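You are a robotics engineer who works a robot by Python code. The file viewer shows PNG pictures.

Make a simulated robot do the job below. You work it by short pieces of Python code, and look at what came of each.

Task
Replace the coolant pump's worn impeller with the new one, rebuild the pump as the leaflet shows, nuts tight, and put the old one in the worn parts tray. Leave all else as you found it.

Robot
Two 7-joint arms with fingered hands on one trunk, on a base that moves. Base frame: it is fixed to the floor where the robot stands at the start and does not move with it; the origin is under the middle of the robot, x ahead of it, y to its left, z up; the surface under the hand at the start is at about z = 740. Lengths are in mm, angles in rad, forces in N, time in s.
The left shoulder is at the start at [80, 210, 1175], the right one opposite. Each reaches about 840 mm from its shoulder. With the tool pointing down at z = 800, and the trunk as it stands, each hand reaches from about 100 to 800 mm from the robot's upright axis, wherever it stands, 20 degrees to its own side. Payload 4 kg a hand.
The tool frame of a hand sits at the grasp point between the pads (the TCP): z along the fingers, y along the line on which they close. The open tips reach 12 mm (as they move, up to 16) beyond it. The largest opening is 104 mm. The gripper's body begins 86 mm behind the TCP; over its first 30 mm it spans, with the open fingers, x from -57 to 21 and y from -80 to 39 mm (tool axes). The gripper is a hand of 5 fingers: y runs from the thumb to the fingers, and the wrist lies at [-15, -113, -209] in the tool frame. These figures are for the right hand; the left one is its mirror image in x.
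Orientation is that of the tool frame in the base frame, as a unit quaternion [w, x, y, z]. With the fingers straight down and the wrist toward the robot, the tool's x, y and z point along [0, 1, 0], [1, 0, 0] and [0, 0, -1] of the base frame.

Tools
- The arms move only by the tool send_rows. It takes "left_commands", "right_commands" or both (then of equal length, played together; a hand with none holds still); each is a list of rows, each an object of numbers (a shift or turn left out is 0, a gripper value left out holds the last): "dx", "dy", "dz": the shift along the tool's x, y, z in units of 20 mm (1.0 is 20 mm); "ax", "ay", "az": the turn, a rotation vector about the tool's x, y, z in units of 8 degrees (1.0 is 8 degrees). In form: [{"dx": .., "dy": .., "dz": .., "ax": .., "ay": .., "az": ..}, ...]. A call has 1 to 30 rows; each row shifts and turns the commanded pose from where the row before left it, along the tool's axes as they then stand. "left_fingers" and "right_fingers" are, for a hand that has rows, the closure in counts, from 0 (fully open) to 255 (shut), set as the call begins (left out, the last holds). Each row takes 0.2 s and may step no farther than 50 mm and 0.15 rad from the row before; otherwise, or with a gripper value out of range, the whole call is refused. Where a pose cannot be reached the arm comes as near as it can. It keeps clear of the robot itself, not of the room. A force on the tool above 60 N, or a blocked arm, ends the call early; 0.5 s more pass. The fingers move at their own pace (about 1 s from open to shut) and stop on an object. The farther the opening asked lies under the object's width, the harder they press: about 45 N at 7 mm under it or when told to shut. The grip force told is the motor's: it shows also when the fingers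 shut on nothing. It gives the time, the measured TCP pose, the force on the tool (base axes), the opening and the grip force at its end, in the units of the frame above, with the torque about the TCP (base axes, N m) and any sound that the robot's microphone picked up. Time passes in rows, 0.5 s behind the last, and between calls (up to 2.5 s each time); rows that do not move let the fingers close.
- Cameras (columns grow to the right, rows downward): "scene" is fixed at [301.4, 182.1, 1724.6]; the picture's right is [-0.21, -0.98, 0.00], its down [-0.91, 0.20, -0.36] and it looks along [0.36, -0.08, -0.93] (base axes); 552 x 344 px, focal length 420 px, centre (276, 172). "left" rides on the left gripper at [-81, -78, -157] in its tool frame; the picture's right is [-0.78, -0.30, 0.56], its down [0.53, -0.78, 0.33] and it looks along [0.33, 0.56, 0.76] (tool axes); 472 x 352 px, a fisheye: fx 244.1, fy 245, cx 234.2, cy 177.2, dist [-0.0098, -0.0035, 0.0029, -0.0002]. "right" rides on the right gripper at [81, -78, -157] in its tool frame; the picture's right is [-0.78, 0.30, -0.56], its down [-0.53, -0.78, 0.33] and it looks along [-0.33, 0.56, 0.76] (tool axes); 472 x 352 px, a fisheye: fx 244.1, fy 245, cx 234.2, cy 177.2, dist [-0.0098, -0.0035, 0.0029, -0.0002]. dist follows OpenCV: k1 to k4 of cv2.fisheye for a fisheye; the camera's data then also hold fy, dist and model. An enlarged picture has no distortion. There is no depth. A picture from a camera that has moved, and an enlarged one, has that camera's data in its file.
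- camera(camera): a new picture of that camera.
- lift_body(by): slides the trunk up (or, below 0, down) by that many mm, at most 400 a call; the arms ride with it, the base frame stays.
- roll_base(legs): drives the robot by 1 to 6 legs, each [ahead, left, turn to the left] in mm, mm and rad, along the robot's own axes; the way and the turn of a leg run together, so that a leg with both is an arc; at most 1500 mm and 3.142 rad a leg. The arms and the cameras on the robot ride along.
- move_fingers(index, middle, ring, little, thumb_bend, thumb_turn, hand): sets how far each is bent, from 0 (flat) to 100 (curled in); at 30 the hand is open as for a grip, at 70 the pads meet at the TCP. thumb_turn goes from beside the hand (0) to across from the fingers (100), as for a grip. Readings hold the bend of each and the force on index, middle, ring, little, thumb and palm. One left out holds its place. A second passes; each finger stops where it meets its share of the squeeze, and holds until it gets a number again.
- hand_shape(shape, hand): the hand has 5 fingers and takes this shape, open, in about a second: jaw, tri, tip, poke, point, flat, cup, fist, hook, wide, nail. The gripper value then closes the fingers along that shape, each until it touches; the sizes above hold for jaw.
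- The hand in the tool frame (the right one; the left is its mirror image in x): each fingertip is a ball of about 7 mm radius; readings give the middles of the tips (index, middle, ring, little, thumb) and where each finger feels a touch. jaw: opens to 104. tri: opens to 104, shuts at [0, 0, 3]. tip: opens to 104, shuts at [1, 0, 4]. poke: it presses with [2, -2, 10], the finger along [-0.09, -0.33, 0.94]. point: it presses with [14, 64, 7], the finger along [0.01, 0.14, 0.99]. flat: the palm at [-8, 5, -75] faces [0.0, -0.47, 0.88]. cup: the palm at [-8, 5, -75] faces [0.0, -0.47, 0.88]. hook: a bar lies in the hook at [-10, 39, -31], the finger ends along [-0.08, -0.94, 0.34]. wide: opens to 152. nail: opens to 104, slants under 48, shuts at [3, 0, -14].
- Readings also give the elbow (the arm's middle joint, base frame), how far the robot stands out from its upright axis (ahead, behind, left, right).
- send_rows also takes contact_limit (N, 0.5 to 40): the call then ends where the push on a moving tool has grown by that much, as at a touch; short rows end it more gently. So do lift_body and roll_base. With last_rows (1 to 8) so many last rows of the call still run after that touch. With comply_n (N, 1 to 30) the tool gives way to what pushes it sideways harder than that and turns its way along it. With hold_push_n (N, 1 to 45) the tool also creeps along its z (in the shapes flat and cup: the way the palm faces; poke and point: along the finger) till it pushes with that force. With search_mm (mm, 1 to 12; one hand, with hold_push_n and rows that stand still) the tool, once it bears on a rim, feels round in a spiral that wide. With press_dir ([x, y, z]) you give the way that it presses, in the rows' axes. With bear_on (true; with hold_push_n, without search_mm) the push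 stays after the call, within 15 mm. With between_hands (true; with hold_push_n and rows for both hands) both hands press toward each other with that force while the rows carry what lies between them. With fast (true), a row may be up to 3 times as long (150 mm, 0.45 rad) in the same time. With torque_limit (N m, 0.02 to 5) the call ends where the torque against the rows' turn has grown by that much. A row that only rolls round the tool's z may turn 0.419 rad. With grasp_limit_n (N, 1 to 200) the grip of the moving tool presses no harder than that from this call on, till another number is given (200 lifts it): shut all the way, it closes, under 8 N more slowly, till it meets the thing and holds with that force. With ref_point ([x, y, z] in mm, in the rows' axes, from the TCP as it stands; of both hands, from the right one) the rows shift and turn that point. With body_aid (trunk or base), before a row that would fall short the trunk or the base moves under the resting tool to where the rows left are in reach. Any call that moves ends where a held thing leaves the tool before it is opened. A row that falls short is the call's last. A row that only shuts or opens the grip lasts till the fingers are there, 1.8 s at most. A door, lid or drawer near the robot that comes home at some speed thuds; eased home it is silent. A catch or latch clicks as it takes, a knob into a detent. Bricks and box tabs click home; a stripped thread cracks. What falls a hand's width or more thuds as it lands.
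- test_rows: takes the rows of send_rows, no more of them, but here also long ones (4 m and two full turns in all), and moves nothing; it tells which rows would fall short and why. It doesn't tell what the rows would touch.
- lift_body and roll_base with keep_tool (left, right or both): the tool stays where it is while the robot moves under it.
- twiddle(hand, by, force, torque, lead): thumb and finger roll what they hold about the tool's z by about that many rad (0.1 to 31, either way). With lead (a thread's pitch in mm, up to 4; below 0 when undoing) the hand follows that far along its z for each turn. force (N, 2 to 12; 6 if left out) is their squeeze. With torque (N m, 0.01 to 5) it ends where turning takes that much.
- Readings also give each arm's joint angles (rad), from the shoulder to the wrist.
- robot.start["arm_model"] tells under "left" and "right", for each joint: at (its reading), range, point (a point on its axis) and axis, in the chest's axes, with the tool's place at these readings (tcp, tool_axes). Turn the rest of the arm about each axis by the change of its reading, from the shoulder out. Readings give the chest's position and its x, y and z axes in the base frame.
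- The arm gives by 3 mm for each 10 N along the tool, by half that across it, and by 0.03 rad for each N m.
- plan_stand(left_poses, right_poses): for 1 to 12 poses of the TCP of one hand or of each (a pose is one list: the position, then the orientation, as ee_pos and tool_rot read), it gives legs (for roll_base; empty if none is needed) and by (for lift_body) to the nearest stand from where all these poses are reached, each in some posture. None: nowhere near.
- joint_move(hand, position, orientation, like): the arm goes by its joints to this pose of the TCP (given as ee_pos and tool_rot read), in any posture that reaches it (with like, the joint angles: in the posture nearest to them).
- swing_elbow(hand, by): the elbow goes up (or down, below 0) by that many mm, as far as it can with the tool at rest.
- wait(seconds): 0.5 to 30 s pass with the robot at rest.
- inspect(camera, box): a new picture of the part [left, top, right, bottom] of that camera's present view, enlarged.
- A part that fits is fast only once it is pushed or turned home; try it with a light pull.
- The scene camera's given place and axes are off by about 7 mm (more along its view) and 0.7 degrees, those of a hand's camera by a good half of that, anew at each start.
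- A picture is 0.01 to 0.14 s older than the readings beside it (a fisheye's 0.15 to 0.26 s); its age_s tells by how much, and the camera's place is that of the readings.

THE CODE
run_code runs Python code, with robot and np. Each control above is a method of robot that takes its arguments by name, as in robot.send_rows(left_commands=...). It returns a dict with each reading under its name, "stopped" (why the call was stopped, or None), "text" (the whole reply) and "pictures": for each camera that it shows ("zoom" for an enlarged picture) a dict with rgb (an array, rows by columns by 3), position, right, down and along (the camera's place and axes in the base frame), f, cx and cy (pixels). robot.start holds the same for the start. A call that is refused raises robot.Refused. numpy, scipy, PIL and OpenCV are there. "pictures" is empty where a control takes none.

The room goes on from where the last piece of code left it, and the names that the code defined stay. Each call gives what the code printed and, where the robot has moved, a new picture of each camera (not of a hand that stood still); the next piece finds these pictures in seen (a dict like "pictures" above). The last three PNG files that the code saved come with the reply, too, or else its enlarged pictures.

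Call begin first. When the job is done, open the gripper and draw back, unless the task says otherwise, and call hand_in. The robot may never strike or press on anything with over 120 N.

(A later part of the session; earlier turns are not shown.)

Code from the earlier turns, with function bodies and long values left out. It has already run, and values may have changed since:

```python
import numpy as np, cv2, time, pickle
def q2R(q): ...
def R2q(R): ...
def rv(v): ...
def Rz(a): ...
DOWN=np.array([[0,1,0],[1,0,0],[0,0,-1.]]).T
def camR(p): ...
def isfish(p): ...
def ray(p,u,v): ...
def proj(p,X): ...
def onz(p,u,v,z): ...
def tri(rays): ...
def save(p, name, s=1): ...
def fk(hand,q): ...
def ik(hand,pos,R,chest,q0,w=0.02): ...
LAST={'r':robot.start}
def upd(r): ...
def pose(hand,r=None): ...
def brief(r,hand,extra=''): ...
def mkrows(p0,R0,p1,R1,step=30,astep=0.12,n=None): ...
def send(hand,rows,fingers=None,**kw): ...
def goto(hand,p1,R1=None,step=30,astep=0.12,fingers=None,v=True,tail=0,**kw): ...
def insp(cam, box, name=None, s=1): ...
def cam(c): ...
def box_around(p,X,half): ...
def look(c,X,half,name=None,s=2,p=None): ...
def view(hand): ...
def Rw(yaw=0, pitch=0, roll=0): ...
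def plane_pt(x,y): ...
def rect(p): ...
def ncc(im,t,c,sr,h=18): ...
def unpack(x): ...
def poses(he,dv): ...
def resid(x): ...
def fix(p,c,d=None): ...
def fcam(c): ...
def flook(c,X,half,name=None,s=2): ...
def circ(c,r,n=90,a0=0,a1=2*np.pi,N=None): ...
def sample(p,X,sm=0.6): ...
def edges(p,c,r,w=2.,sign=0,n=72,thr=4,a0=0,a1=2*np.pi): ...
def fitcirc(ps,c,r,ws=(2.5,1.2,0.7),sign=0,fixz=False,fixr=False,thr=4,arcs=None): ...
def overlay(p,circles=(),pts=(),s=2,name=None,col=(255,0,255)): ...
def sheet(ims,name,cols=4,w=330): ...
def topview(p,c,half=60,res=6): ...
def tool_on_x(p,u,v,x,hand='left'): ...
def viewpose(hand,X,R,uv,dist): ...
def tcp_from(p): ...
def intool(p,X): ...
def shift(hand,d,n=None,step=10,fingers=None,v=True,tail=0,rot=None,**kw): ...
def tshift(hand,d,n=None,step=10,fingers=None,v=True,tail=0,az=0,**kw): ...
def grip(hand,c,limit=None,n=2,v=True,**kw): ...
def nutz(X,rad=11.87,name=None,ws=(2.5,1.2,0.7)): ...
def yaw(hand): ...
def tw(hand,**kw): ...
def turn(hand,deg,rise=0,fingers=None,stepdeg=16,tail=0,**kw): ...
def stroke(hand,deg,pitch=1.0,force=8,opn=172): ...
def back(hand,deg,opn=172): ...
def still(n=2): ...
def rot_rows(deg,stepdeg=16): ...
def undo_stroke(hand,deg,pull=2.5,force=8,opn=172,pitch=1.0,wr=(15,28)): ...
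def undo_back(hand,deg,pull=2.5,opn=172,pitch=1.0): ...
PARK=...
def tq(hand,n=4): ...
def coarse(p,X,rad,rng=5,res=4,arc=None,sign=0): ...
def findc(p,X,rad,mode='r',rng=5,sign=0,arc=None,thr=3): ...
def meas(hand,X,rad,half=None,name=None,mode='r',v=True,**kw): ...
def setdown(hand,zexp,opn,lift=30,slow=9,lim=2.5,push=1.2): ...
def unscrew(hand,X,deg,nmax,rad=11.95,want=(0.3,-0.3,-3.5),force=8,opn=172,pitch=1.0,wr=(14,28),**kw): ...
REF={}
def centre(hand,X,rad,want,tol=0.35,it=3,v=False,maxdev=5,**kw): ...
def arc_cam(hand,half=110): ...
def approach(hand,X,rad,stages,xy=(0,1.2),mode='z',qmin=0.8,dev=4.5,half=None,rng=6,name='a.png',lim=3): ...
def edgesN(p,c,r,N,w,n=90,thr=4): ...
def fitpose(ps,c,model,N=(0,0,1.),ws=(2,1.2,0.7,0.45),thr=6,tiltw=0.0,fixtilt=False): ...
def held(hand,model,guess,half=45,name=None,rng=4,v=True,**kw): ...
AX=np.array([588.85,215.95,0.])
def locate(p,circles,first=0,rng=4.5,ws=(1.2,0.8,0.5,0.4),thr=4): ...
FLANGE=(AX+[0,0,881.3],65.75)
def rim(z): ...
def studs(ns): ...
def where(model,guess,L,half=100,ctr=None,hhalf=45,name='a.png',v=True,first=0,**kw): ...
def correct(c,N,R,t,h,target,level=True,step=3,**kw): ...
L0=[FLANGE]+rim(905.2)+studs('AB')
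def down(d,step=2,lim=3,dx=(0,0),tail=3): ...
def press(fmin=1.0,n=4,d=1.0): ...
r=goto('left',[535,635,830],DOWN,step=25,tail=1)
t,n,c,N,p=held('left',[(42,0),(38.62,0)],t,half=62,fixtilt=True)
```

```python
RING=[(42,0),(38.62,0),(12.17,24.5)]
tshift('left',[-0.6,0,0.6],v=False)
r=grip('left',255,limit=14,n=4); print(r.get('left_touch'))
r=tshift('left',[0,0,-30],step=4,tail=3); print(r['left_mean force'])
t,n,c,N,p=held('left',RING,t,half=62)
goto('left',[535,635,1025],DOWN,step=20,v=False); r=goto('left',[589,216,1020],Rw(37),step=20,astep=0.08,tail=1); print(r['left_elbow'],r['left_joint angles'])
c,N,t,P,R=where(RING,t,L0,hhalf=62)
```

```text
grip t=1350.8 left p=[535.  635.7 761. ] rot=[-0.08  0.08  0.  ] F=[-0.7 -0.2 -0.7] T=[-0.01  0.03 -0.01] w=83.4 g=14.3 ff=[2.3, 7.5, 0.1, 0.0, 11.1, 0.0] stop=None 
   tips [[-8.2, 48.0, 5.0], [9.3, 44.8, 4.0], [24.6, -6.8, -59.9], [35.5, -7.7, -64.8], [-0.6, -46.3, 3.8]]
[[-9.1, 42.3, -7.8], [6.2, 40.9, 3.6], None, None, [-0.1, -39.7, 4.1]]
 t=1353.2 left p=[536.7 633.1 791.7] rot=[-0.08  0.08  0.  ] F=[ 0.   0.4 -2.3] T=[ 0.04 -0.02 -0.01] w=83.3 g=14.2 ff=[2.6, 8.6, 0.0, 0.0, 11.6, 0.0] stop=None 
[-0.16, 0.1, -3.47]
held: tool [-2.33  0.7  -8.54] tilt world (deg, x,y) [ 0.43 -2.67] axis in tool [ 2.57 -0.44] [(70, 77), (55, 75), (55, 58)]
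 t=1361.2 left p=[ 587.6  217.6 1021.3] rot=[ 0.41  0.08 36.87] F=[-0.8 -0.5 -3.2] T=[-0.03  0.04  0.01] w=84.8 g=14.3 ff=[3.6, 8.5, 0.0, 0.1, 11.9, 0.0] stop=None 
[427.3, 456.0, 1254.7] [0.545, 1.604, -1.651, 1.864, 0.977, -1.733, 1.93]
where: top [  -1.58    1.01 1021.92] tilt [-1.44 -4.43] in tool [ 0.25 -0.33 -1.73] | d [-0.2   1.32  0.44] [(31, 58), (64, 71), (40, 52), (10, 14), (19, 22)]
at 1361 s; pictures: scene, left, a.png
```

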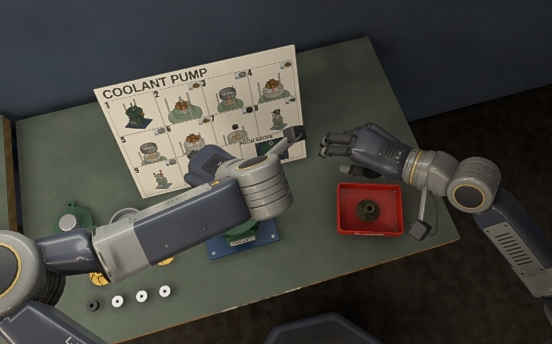

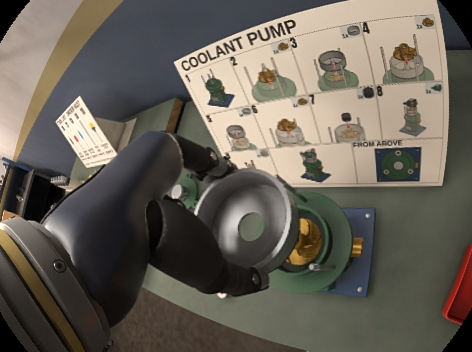

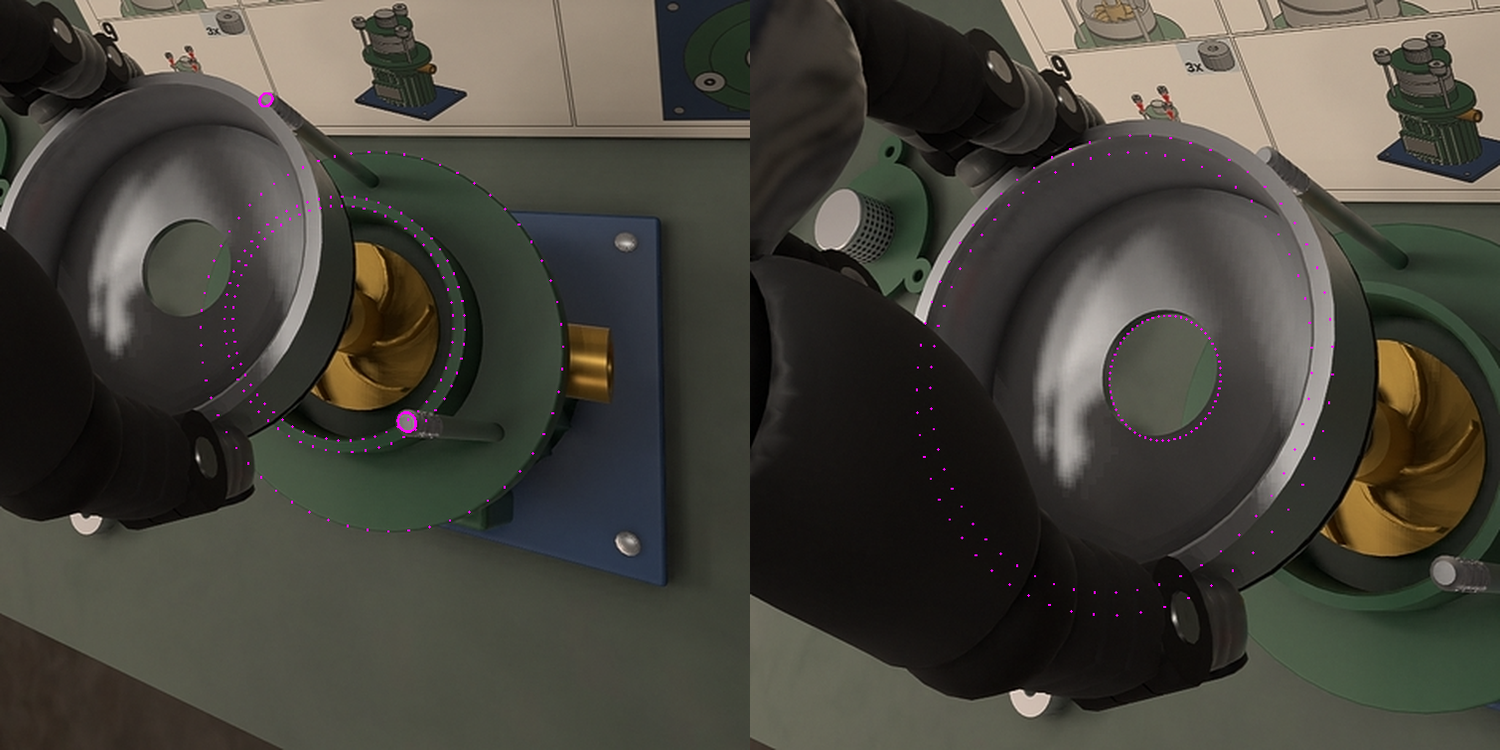

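```python
lib7=r'''
def held(hand,model,guess,half=45,name=None,rng=4,v=True,axis=None,**kw):
    P,R=pose(hand); p=flook(hand,P+R@(np.array(guess)+[0,0,8]),half); P,R=tcp_from(p)
    X=P+R@np.array(guess,float); N0=np.array([0,0,1.]) if axis is None else -R@np.array(axis)
    if kw.get('fixtilt'): N0=np.array([0,0,1.])
    starts=[(X,(1.2,0.7,0.45)),(X,(2,1.2,0.7,0.45))]+[(coarse(p,X-h*N0,r,rng)+h*N0,(1.5,1.0,0.7,0.45)) for r,h in model]
    best=None
    for X0,ws in starts:
        try: c,N,q=fitpose([p],X0,model,N=N0,ws=ws,**kw)
        except Exception as e: continue
        sc=sum(a for a,b in q)
        if best is None or sc>best[0]: best=(sc,c,N,q)
    sc,c,N,q=best; LAST['hq']=q
    if name: overlay(p,[(c-h*N,r,N) for r,h in model],name=name)
    t=intool(p,c); nt=R.T@N; LAST['axis']=-nt
    if v: print('held: tool',t,'tilt world (deg, x,y)',np.degrees(N[:2]),'axis in tool',np.degrees(-nt[:2]),q)
    return t,-nt,c,N,p
'''
open('lib7.py','w').write(lib7); exec(lib7)
c,N,t,P,R=where(RING,[-2.33,0.7,-8.54],L0,hhalf=62,axis=n); print(LAST['hq'],LAST['r'].get('left_touch'))
flook('right',AX+[0,0,1000],70,'b.png');
```

```text
where: top [   1.38   -1.06 1027.66] tilt [ 4.41 -4.03] in tool [-3.11  0.84 -7.5 ] | d [-0.19  1.38  0.46] [(39, 63), (60, 65), (39, 53), (8, 15), (21, 23)]
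[(54, 67), (61, 85), (56, 59)] [[-8.0, 42.5, -5.2], [6.8, 40.4, 3.1], None, None, [0.0, -39.0, 4.3]]
at 1361 s; pictures: a.png, b.png
```

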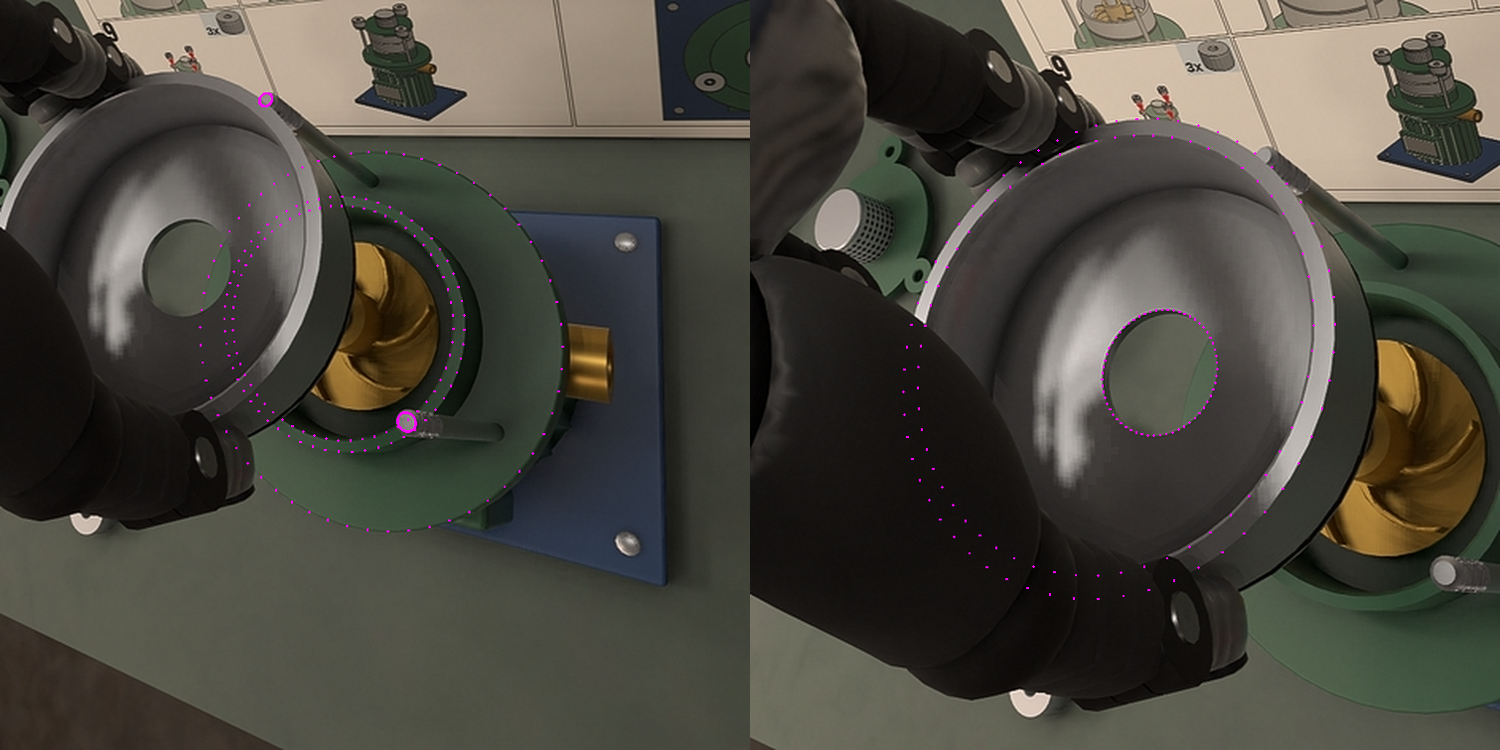

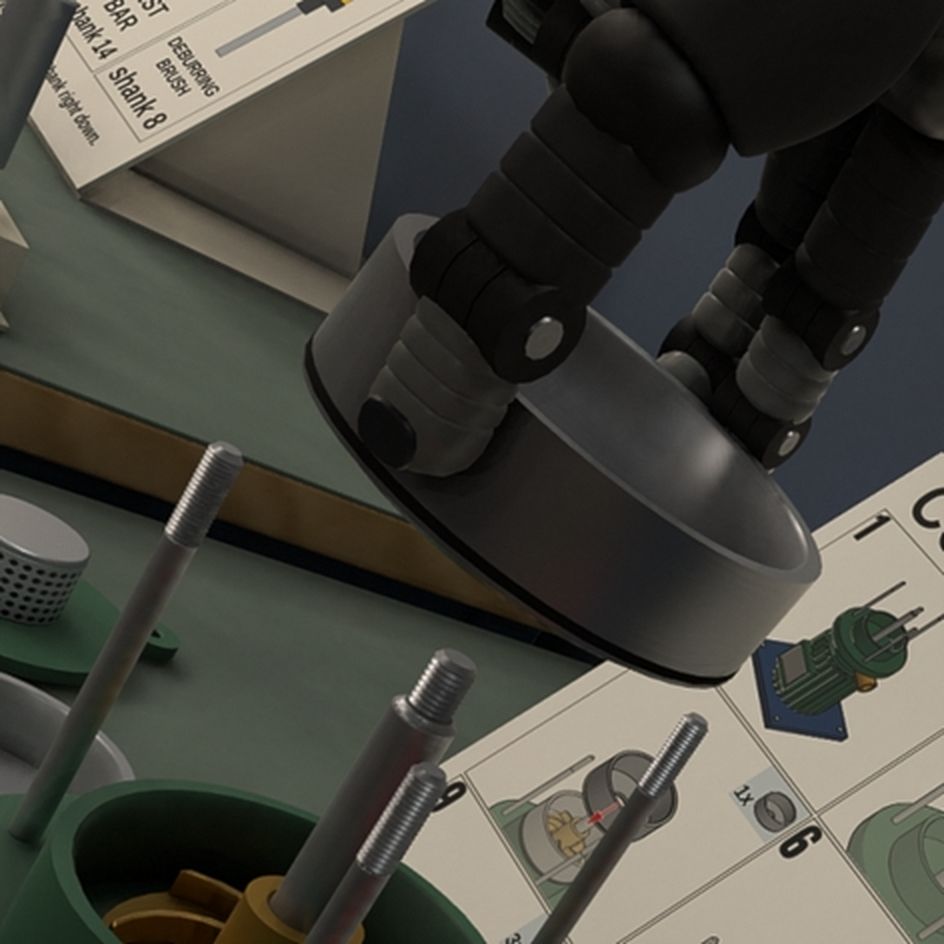

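```python
n=LAST['axis']
r=correct(c,N,R,t,26,AX+[0,0,984],level=False,step=6); brief(r,'left')
r=down(45,step=5,lim=4,tail=1)
c,N,t,P,R=where(RING,t,L0,hhalf=62,axis=n); n=LAST['axis']; print(LAST['hq'],'bottom',c-26*N-AX,r['left_finger forces'])
flook('right',AX+[0,0,945],70,'b.png');
```

```text
t=1362.4 left p=[ 589.1  214.9 1002.8] rot=[ 0.41  0.08 36.87] F=[-0.1 -0.1 -4.2] T=[-0.01  0.02  0.  ] w=84.7 g=14.0 ff=[3.7, 8.6, 0.0, 0.0, 11.7, 0.1] stop=None 
down 45 [588.5 216.6 956.5] F [0.2, 0.0, -4.6] w 84.7 None
where: top [  3.21  -3.33 963.75] tilt [ 4.58 -4.41] in tool [-3.32  0.99 -7.07] | d [-0.95  1.76  0.17] [(53, 59), (29, 46), (29, 40), (16, 18), (20, 23)]
[(65, 74), (51, 85), (43, 52)] bottom [  1.13  -1.34 937.91] [3.5, 8.4, 0.1, 0.0, 11.8, 0.0]
at 1365 s; pictures: scene, left, a.png, b.png
```

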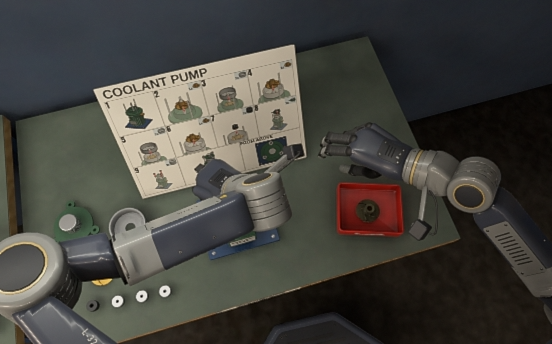

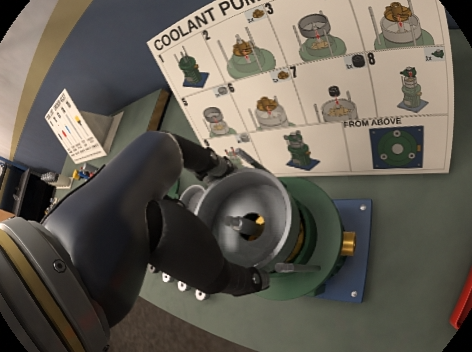

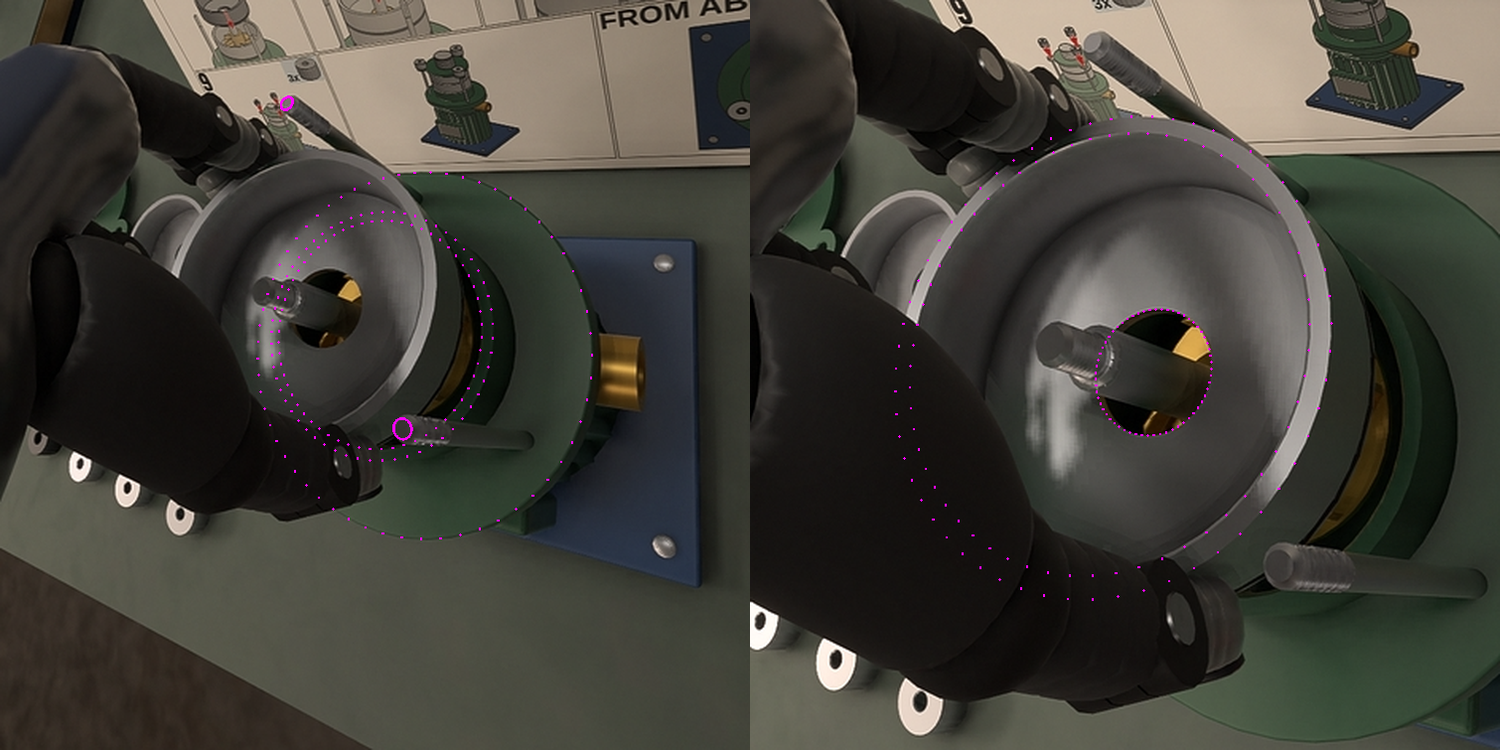

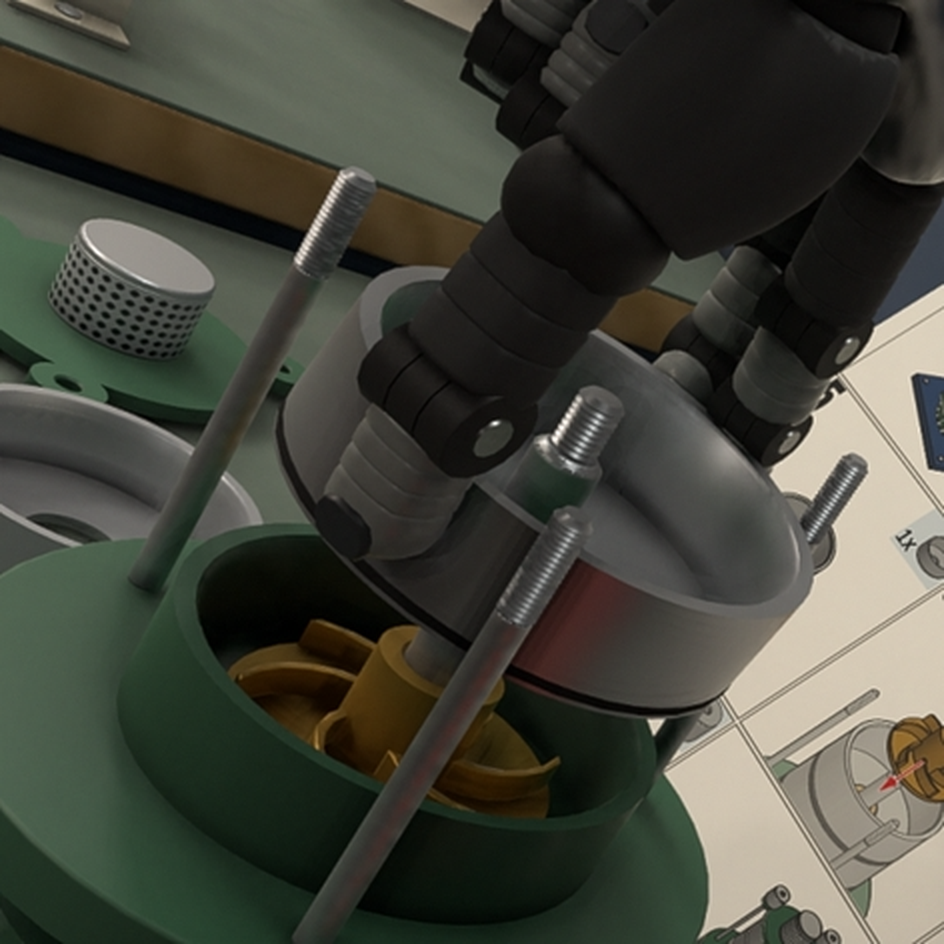

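```python
def correct(c,N,R,t,h,target,level=1.0,step=3,**kw):
    w=np.cross(N,[0,0,1.])*float(level); W=rv(w); b=c-h*N; P=c-R@t
    P1=np.array(target)-W@(b-P); rows=mkrows(P,R,P1,W@R,step,0.02)+still(2)
    return send('left',rows,**kw)
r=correct(c,N,R,t,26,AX+[0,0,917],level=0.5,contact_limit=4); brief(r,'left')
c,N,t,P,R=where(RING,t,L0,hhalf=62,axis=n); n=LAST['axis']; b=c-26*N-AX; print(LAST['hq'],'bottom',b)
r=down(16,step=1,lim=3,dx=(0,0) if np.abs(b[:2]).max()<0.6 else -b[:2])
c,N,t,P,R=where(RING,t,L0,hhalf=62,axis=n); n=LAST['axis']; b=c-26*N-AX; print(LAST['hq'],'bottom',b,r['left_finger forces'])
flook('right',AX+[0,0,925],70,'b.png');
```

```text
t=1367.4 left p=[586.4 217.9 935.4] rot=[-2.8  -1.48 36.86] F=[-0.8  0.1 -2.8] T=[-0.04  0.02 -0.03] w=84.7 g=13.6 ff=[3.5, 8.4, 0.0, 0.0, 11.8, 0.0] stop=None 
where: top [  0.45   1.04 942.81] tilt [ 2.37 -2.29] in tool [-3.38  0.98 -6.99] | d [-1.06 -0.56  0.44] [(27, 48), (46, 57), (24, 41), (15, 20), (24, 27)]
[(63, 75), (51, 84), (46, 51)] bottom [ -0.62   2.08 916.85]
down 16 [588.2 217.9 930.9] F [0.6, 0.5, -3.5] w 84.7 stopped in row 9 (left hand): the force on the tool changed by as much as was asked; the commanded pose now lies on the row's line, as far along as the tool got
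where: top [  1.62  -0.18 938.4 ] tilt [ 2.47 -2.37] in tool [-3.47  0.89 -7.15] | d [-0.09  0.17  0.15] [(30, 53), (39, 52), (19, 29), (11, 16), (26, 29)]
[(50, 73), (65, 82), (44, 49)] bottom [  0.5    0.89 912.45] [3.4, 8.5, 0.1, 0.0, 11.9, 0.0]
at 1370 s; pictures: scene, left, a.png, b.png
```

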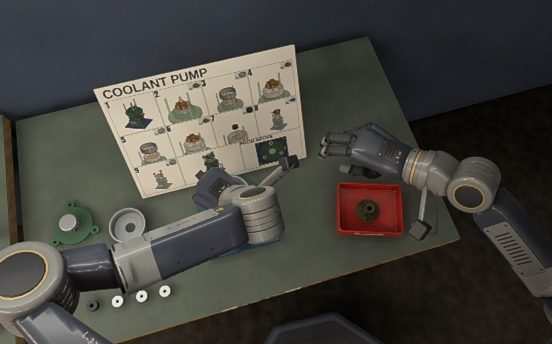

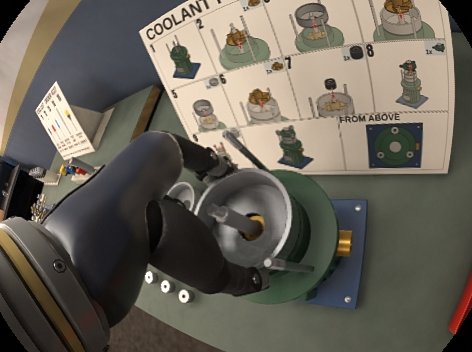

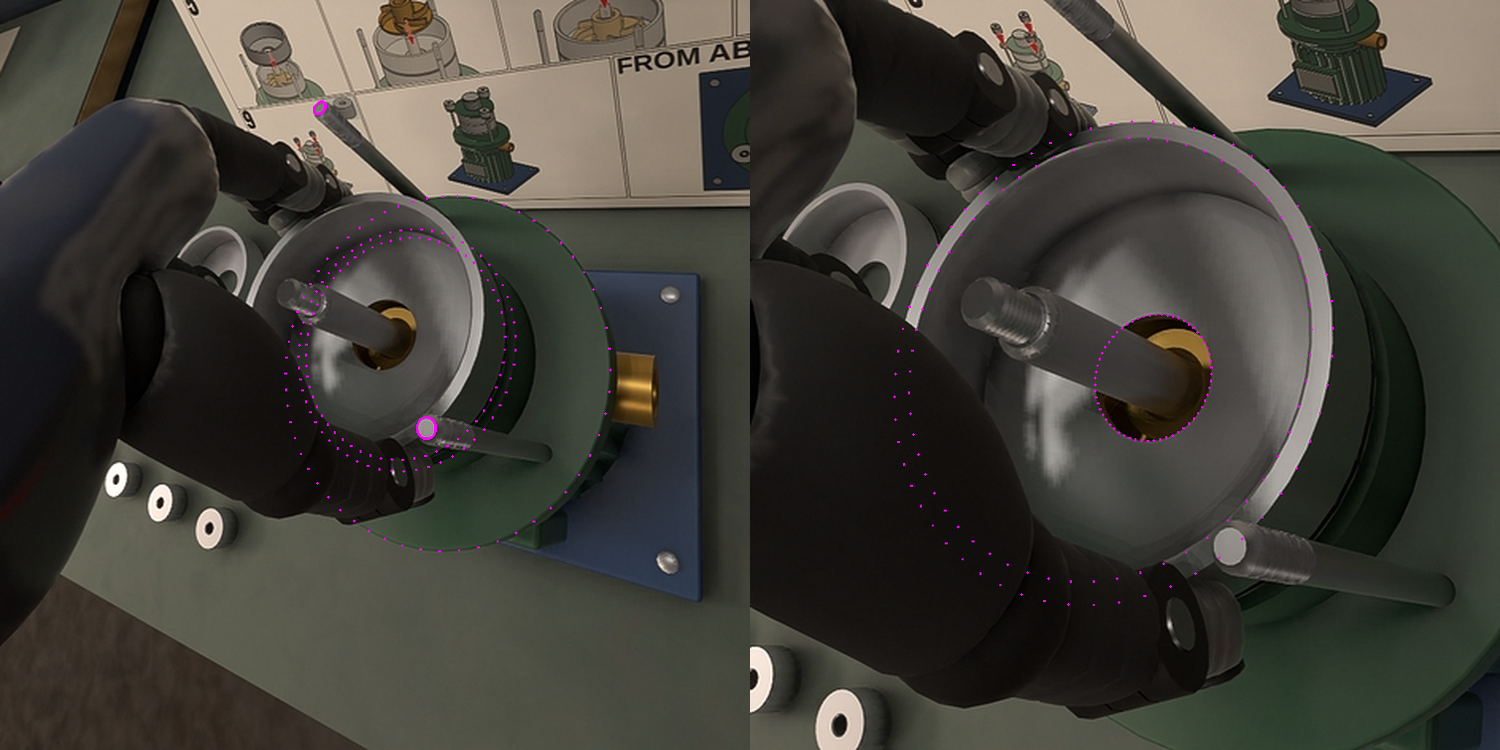

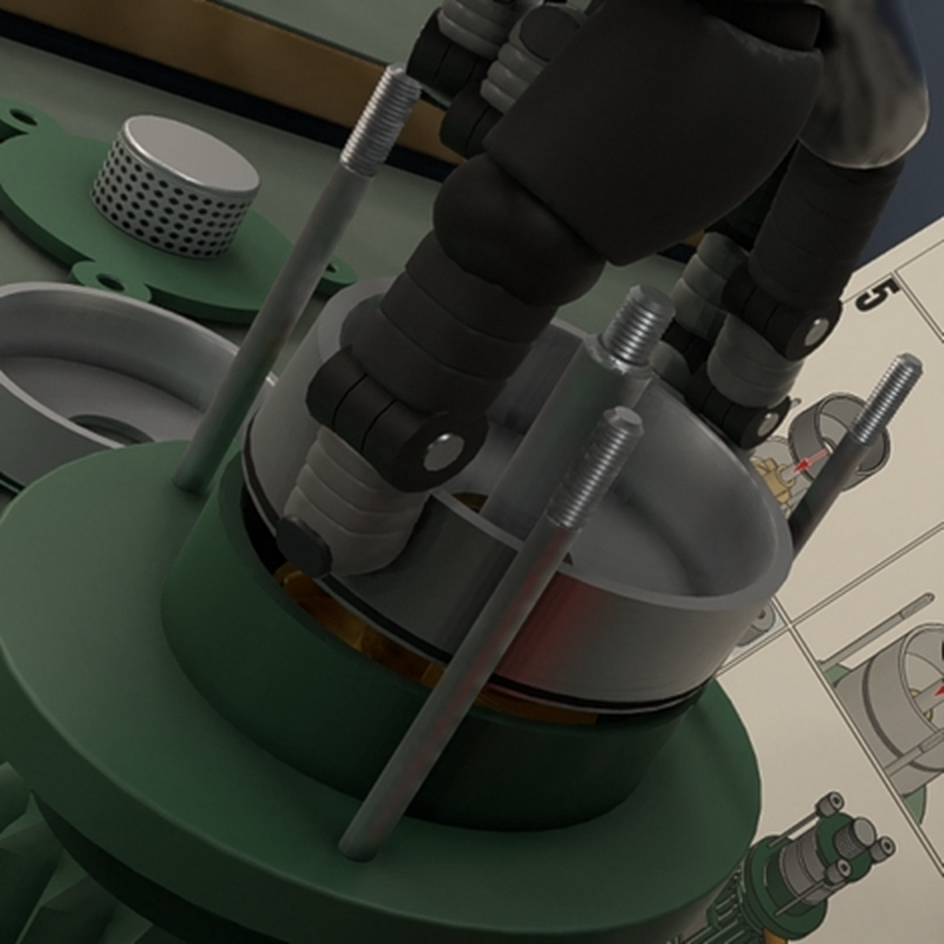

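```python
for i in range(9):
    r=shift('left',[0,0,-1.0],tail=3,v=False); f=r['left_mean force']; print(f,r['left_torque'],pose('left')[0],r['left_finger forces'])
    if f[2]>1.5 or np.hypot(f[0],f[1])>4: break
c,N,t,P,R=where(RING,t,L0,hhalf=62,axis=n); n=LAST['axis']; b=c-26*N-AX; print(LAST['hq'],'bottom',b,r.get('left_touch'))
flook('right',AX+[0,0,925],70,'b.png');
```

```text
[2.03, 0.07, -0.83] [0.1, 0.17, -0.12] [586.2 217.7 929.2] [5.7, 7.7, 0.0, 5.7, 13.3, 0.0]
[3.3, -0.54, 1.39] [0.18, 0.22, -0.13] [586.1 217.9 929. ] [5.8, 7.5, 0.1, 7.1, 13.2, 0.0]
[2.49, -0.5, 1.66] [0.19, 0.18, -0.11] [588.3 216.8 928.9] [5.6, 7.5, 0.1, 7.3, 13.1, 0.1]
where: top [  1.18  -1.35 936.58] tilt [ 3.51 -3.36] in tool [-3.57 -0.08 -6.85] | d [0.3  0.06 0.  ] [(38, 54), (35, 47), (21, 29), (14, 20), (16, 24)]
[(52, 75), (62, 81), (44, 47)] bottom [ -0.41   0.17 910.68] [[-9.0, 41.0, -3.9], [7.0, 39.8, 5.7], None, [42.1, 0.5, -45.9], [0.1, -42.3, 4.1]]
at 1372 s; pictures: scene, a.png, b.png
```

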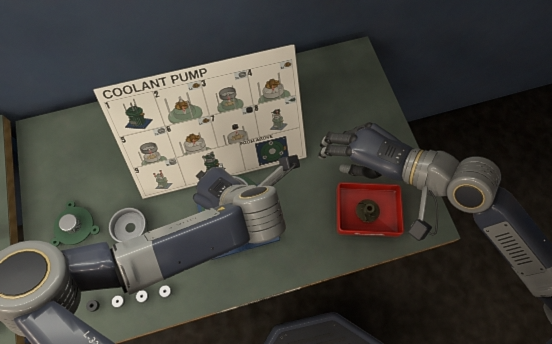

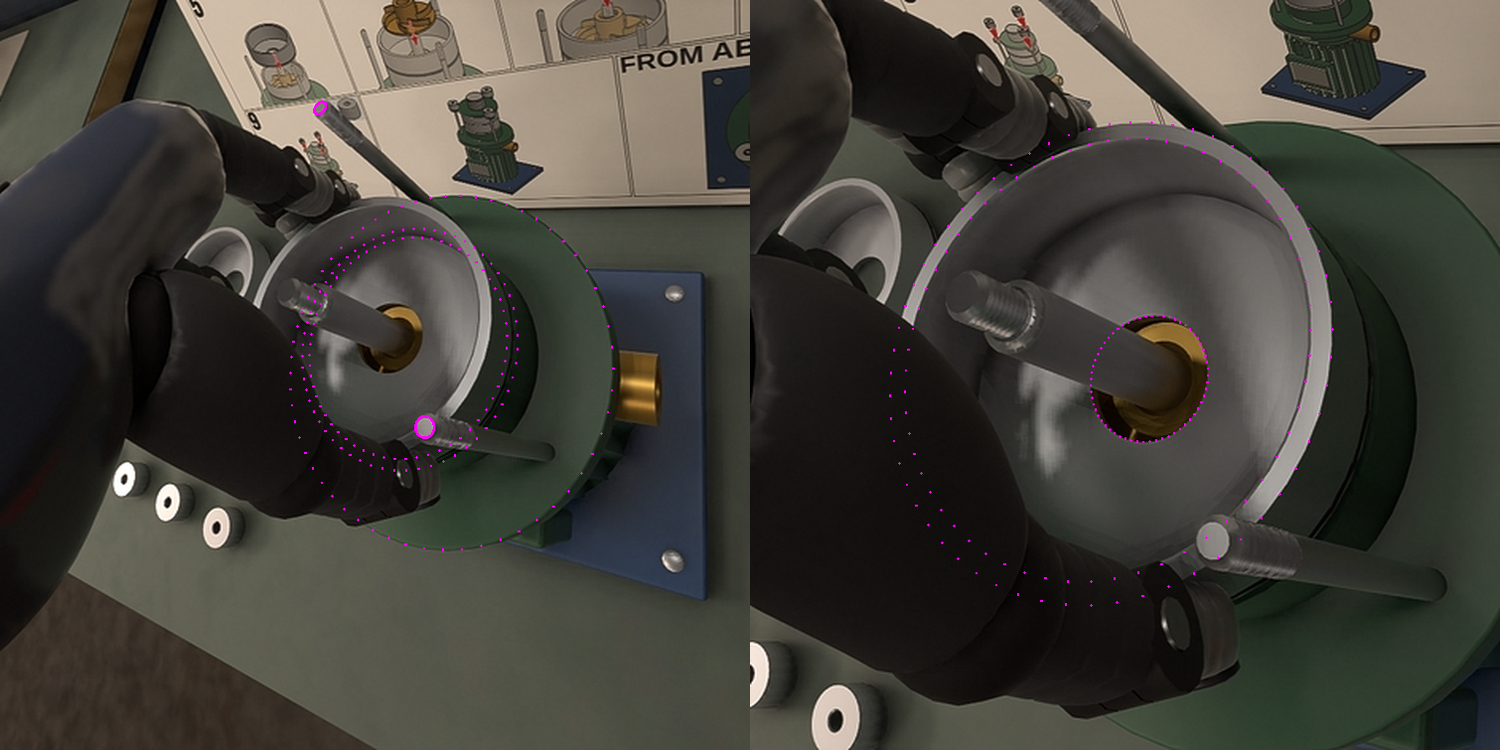

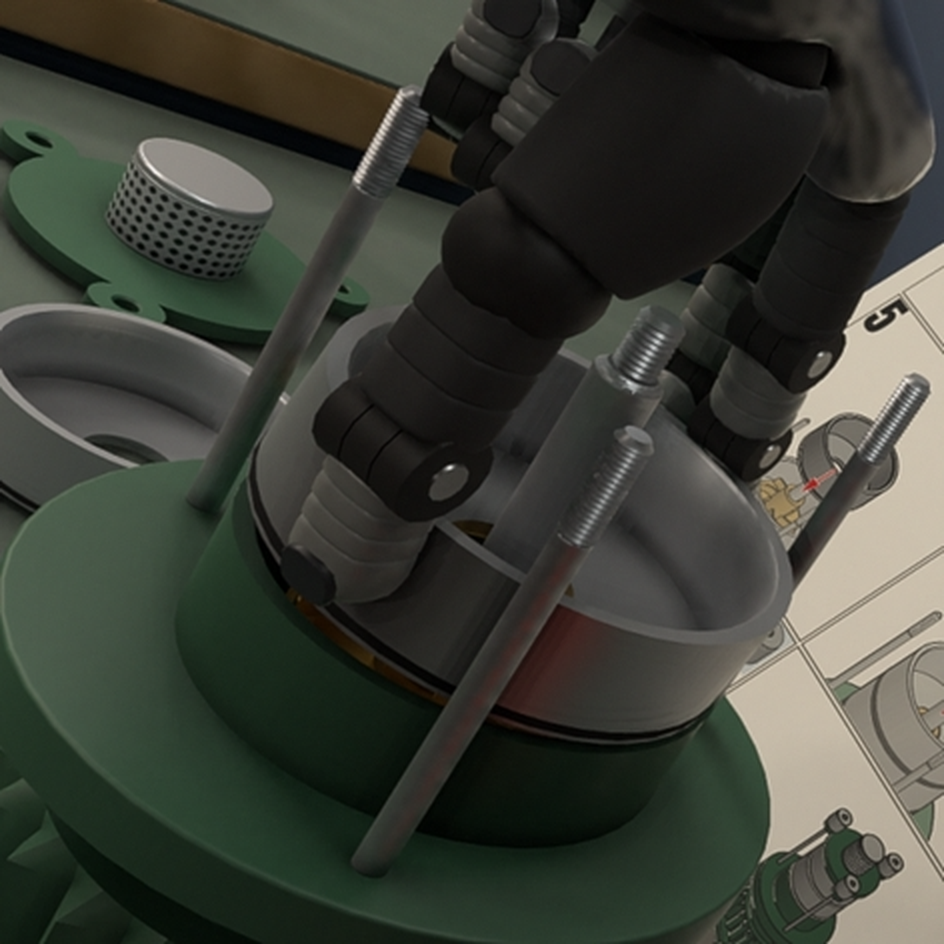

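```python
shift('left',[0,0,4],step=2,tail=1)
c,N,t,P,R=where(RING,t,L0,hhalf=62,axis=n); n=LAST['axis']
Rv=Rw(37); b=c-26*N; W=Rv@R.T; P1=AX+[0,0,914.5]-W@(b-P)
r=send('left',mkrows(P,R,P1,Rv,2,0.015)+still(2)); brief(r,'left')
c,N,t,P,R=where(RING,t,L0,hhalf=62,axis=n); n=LAST['axis']; b=c-26*N-AX; print(LAST['hq'],'bottom',b)
dx=-b[:2] if np.abs(b[:2]).max()>0.6 else np.zeros(2)
for i in range(14):
    r=shift('left',[dx[0]/2*(i<2),dx[1]/2*(i<2),-1.0],tail=3,v=False); f=r['left_mean force']; print(f,r['left_torque'],pose('left')[0],r['left_finger forces'])
    if f[2]>1.5 or np.hypot(f[0],f[1])>4: break
c,N,t,P,R=where(RING,t,L0,hhalf=62,axis=n*0.5+[0,0,0.5]); n=LAST['axis']; b=c-26*N-AX; print(LAST['hq'],'bottom',b,r.get('left_touch'))
flook('right',AX+[0,0,925],70,'b.png');
```

```text
t=1373.2 left p=[586.5 216.1 931.4] rot=[-2.72 -1.4  36.86] F=[ 0.4 -0.8 -3.3] T=[ 0.04  0.03 -0.02] w=84.4 g=13.7 ff=[5.6, 7.3, 0.0, 0.0, 12.6, 0.1] stop=None 
where: top [  0.29  -0.78 937.92] tilt [ 3.62 -3.03] in tool [-3.32 -0.02 -6.78] | d [-0.57  0.31  0.68] [(33, 48), (43, 54), (19, 31), (15, 19), (28, 29)]
 t=1374.5 left p=[589.6 216.9 933.7] rot=[-0.16 -0.49 37.18] F=[ 0.   0.  -2.9] T=[ 0.01  0.05 -0.03] w=84.4 g=13.7 ff=[5.6, 7.3, 0.0, 0.0, 12.6, 0.0] stop=None 
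where: top [  2.95  -3.22 941.69] tilt [ 5.22 -4.98] in tool [-3.34 -0.07 -6.86] | d [-0.8   0.17  0.27] [(42, 63), (36, 53), (17, 35), (16, 20), (14, 18)]
[(51, 66), (60, 79), (46, 50)] bottom [  0.58  -0.96 915.9 ]
[-0.03, -0.12, -3.36] [0.03, -0.01, -0.02] [589.1 218.6 932.1] [5.6, 7.4, 0.0, 0.0, 12.8, 0.0]
[0.03, -0.14, -3.29] [0.02, -0.02, -0.01] [589.  217.1 932.7] [5.4, 7.5, 0.0, 0.0, 12.8, 0.0]
[0.04, 0.05, -3.56] [-0.02, -0.02, 0.01] [588.4 217.7 931.2] [5.4, 7.5, 0.0, 0.1, 12.6, 0.0]
[0.16, 0.15, -3.56] [0.01, -0.01, 0.0] [589.6 216.7 929.9] [5.7, 7.3, 0.0, 0.0, 12.7, 0.0]
[0.22, -0.44, -2.8] [-0.01, -0.01, 0.01] [589.7 216.9 928.1] [5.7, 7.2, 0.0, 0.0, 12.8, 0.0]
[-0.22, -0.25, -2.6] [-0.01, 0.01, 0.02] [588.7 217.2 927.2] [5.7, 7.2, 0.1, 0.0, 12.6, 0.0]
[-0.47, 0.25, -2.58] [-0.06, -0.04, -0.01] [587.9 217.8 927.6] [5.7, 7.2, 0.0, 0.0, 12.4, 0.0]
[-0.12, 0.03, -2.17] [-0.05, -0.02, -0.03] [588.7 217.1 925.2] [5.6, 7.2, 0.0, 0.0, 12.5, 0.0]
[-0.68, 0.53, -1.03] [-0.04, -0.04, 0.01] [588.1 217.9 925.5] [5.6, 7.3, 0.0, 0.1, 12.7, 0.0]
[-1.03, 0.2, -0.52] [0.02, -0.12, 0.0] [588.2 217.7 924.5] [5.8, 6.8, 0.0, 0.1, 12.4, 0.0]
[-2.24, 1.46, 0.72] [0.05, -0.14, 0.03] [588.2 217.3 924.5] [5.6, 6.8, 0.0, 0.0, 12.4, 0.0]
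[-2.31, 0.66, 2.41] [0.09, -0.18, 0.01] [588.2 218.  924.4] [6.3, 6.6, 0.0, 0.0, 12.5, 0.1]
where: top [  1.44  -0.38 932.04] tilt [0.64 0.11] in tool [-2.36  0.21 -7.18] | d [-0.03  1.59  0.22] [(46, 57), (27, 36), (22, 30), (14, 23), (16, 22)]
[(60, 71), (44, 77), (48, 50)] bottom [  1.15  -0.43 906.05] [[-9.0, 41.0, -5.0], [8.2, 39.4, 5.3], None, None, [0.6, -41.4, 4.0]]
at 1386 s; pictures: scene, left, a.png, b.png
```

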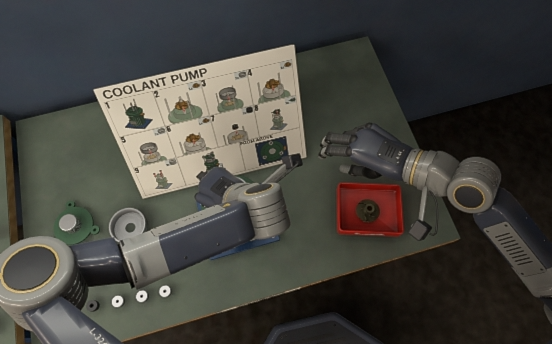

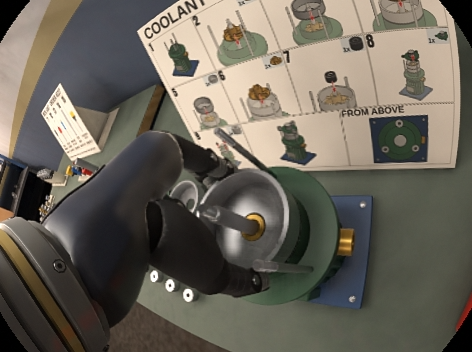

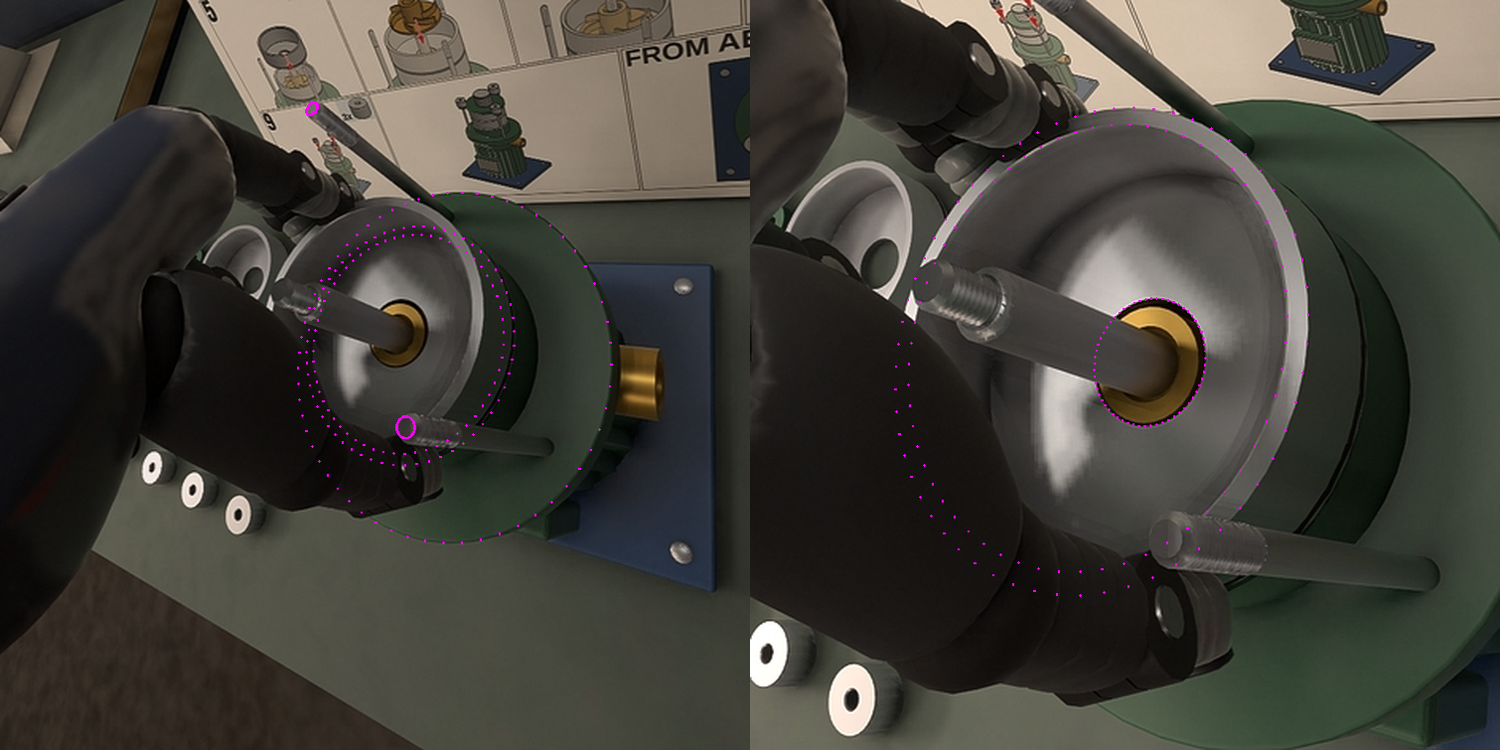

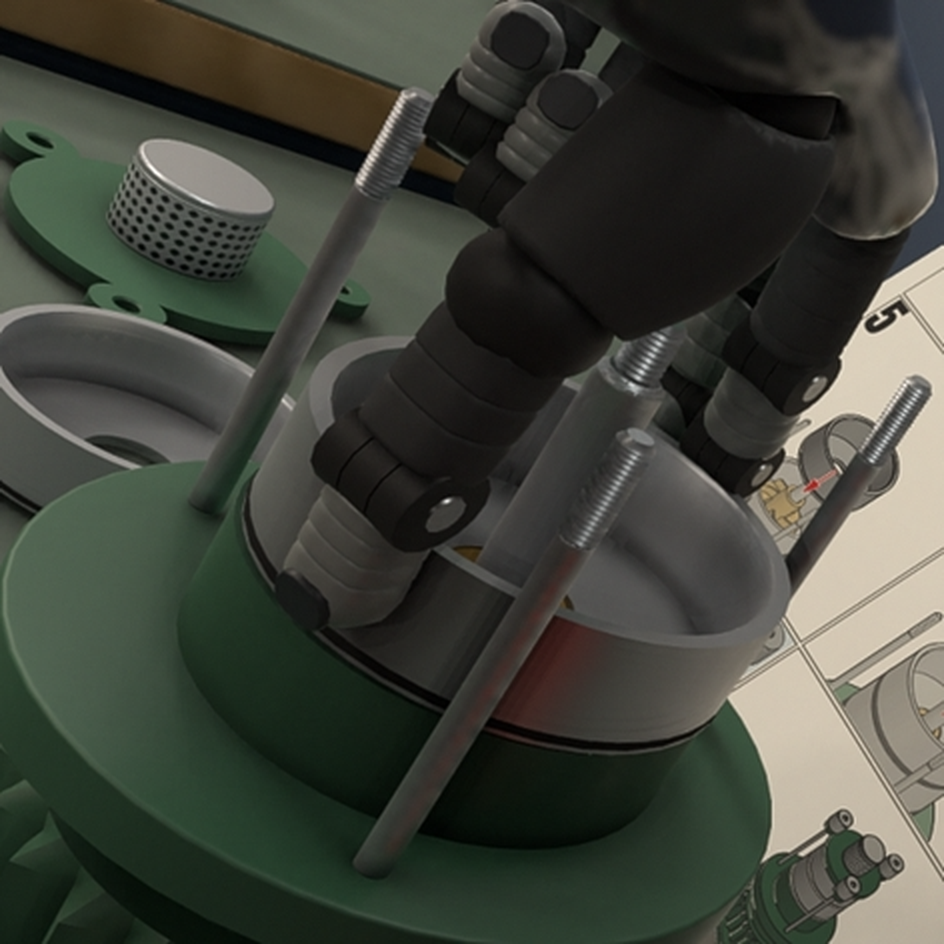

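```python
grip('left',10,v=False); r=shift('left',[0,0,30],step=3,contact_limit=4); assert not r['stopped']
r=shift('left',[0,0,65],step=6,contact_limit=4); assert not r['stopped']
p=flook('left',AX+[0,0,930],100); q,d,ql=locate(p,[FLANGE]+studs('AB')); print(d,ql)
print(fitpose([q],AX+[0,0,931.2],RING,ws=(1.5,1,0.7,0.45)))
r=goto('left',[535,542,1020],DOWN,step=25,fingers=165)
p=flook('scene',[589,216,935],55)
for pp in (REF['imp2'][0],p): print(fitpose([pp],AX+[0,0,931.2],RING[:2],ws=(1.2,0.7,0.45),fixtilt=True), fitcirc([pp],AX+[0,0,931.2],42,ws=(1.2,0.7,0.45),fixz=True))
pr=flook('right',[589,216,935],55)
sheet([REF['imp2'][0]['rgb'],p['rgb'],REF['imp2'][1]['rgb'],pr['rgb']],'b.png',2,750)
```

```text
t=1394.4 left p=[587.2 218.3 952.7] rot=[-0.08 -0.25 37.28] F=[ 0.1  0.  -0.1] T=[-0.01 -0.04  0.01] w=95.6 g=0.0 ff=[0.1, 0.1, 0.1, 0.1, 0.0, 0.1] stop=None 
 t=1397.4 left p=[ 587.3  217.1 1016.2] rot=[-0.25 -0.25 37.28] F=[-0.3  0.8  0.4] T=[-0.02  0.03  0.  ] w=95.6 g=0.1 ff=[0.0, 0.0, 0.1, 0.1, 0.1, 0.0] stop=None 
[-0.46  0.42  2.03] [(48, 71), (14, 16), (11, 18)]
(array([589.21, 215.26, 931.99]), array([ 0., -0.,  1.]), [(99, 116), (80, 101), (42, 49)])
 t=1401.3 left p=[ 538.9  542.8 1021.1] rot=[0.   0.16 0.16] F=[-0.8 -0.3 -0.9] T=[-0.01 -0.03  0.02] w=36.2 g=0.0 ff=[0.0, 0.0, 0.0, 0.0, 0.0, 0.1] stop=None 
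(array([588.61, 215.93, 931.86]), array([0., 0., 1.]), [(109, 120), (109, 120)]) (array([588.87, 215.97, 931.2 ]), 41.996631887330594, 1.0, 72)
(array([589.15, 215.65, 931.91]), array([0., 0., 1.]), [(95, 120), (118, 120)]) (array([589.42, 215.66, 931.2 ]), 41.98672489858947, 1.0, 72)
at 1401 s; pictures: scene, left, b.png
```

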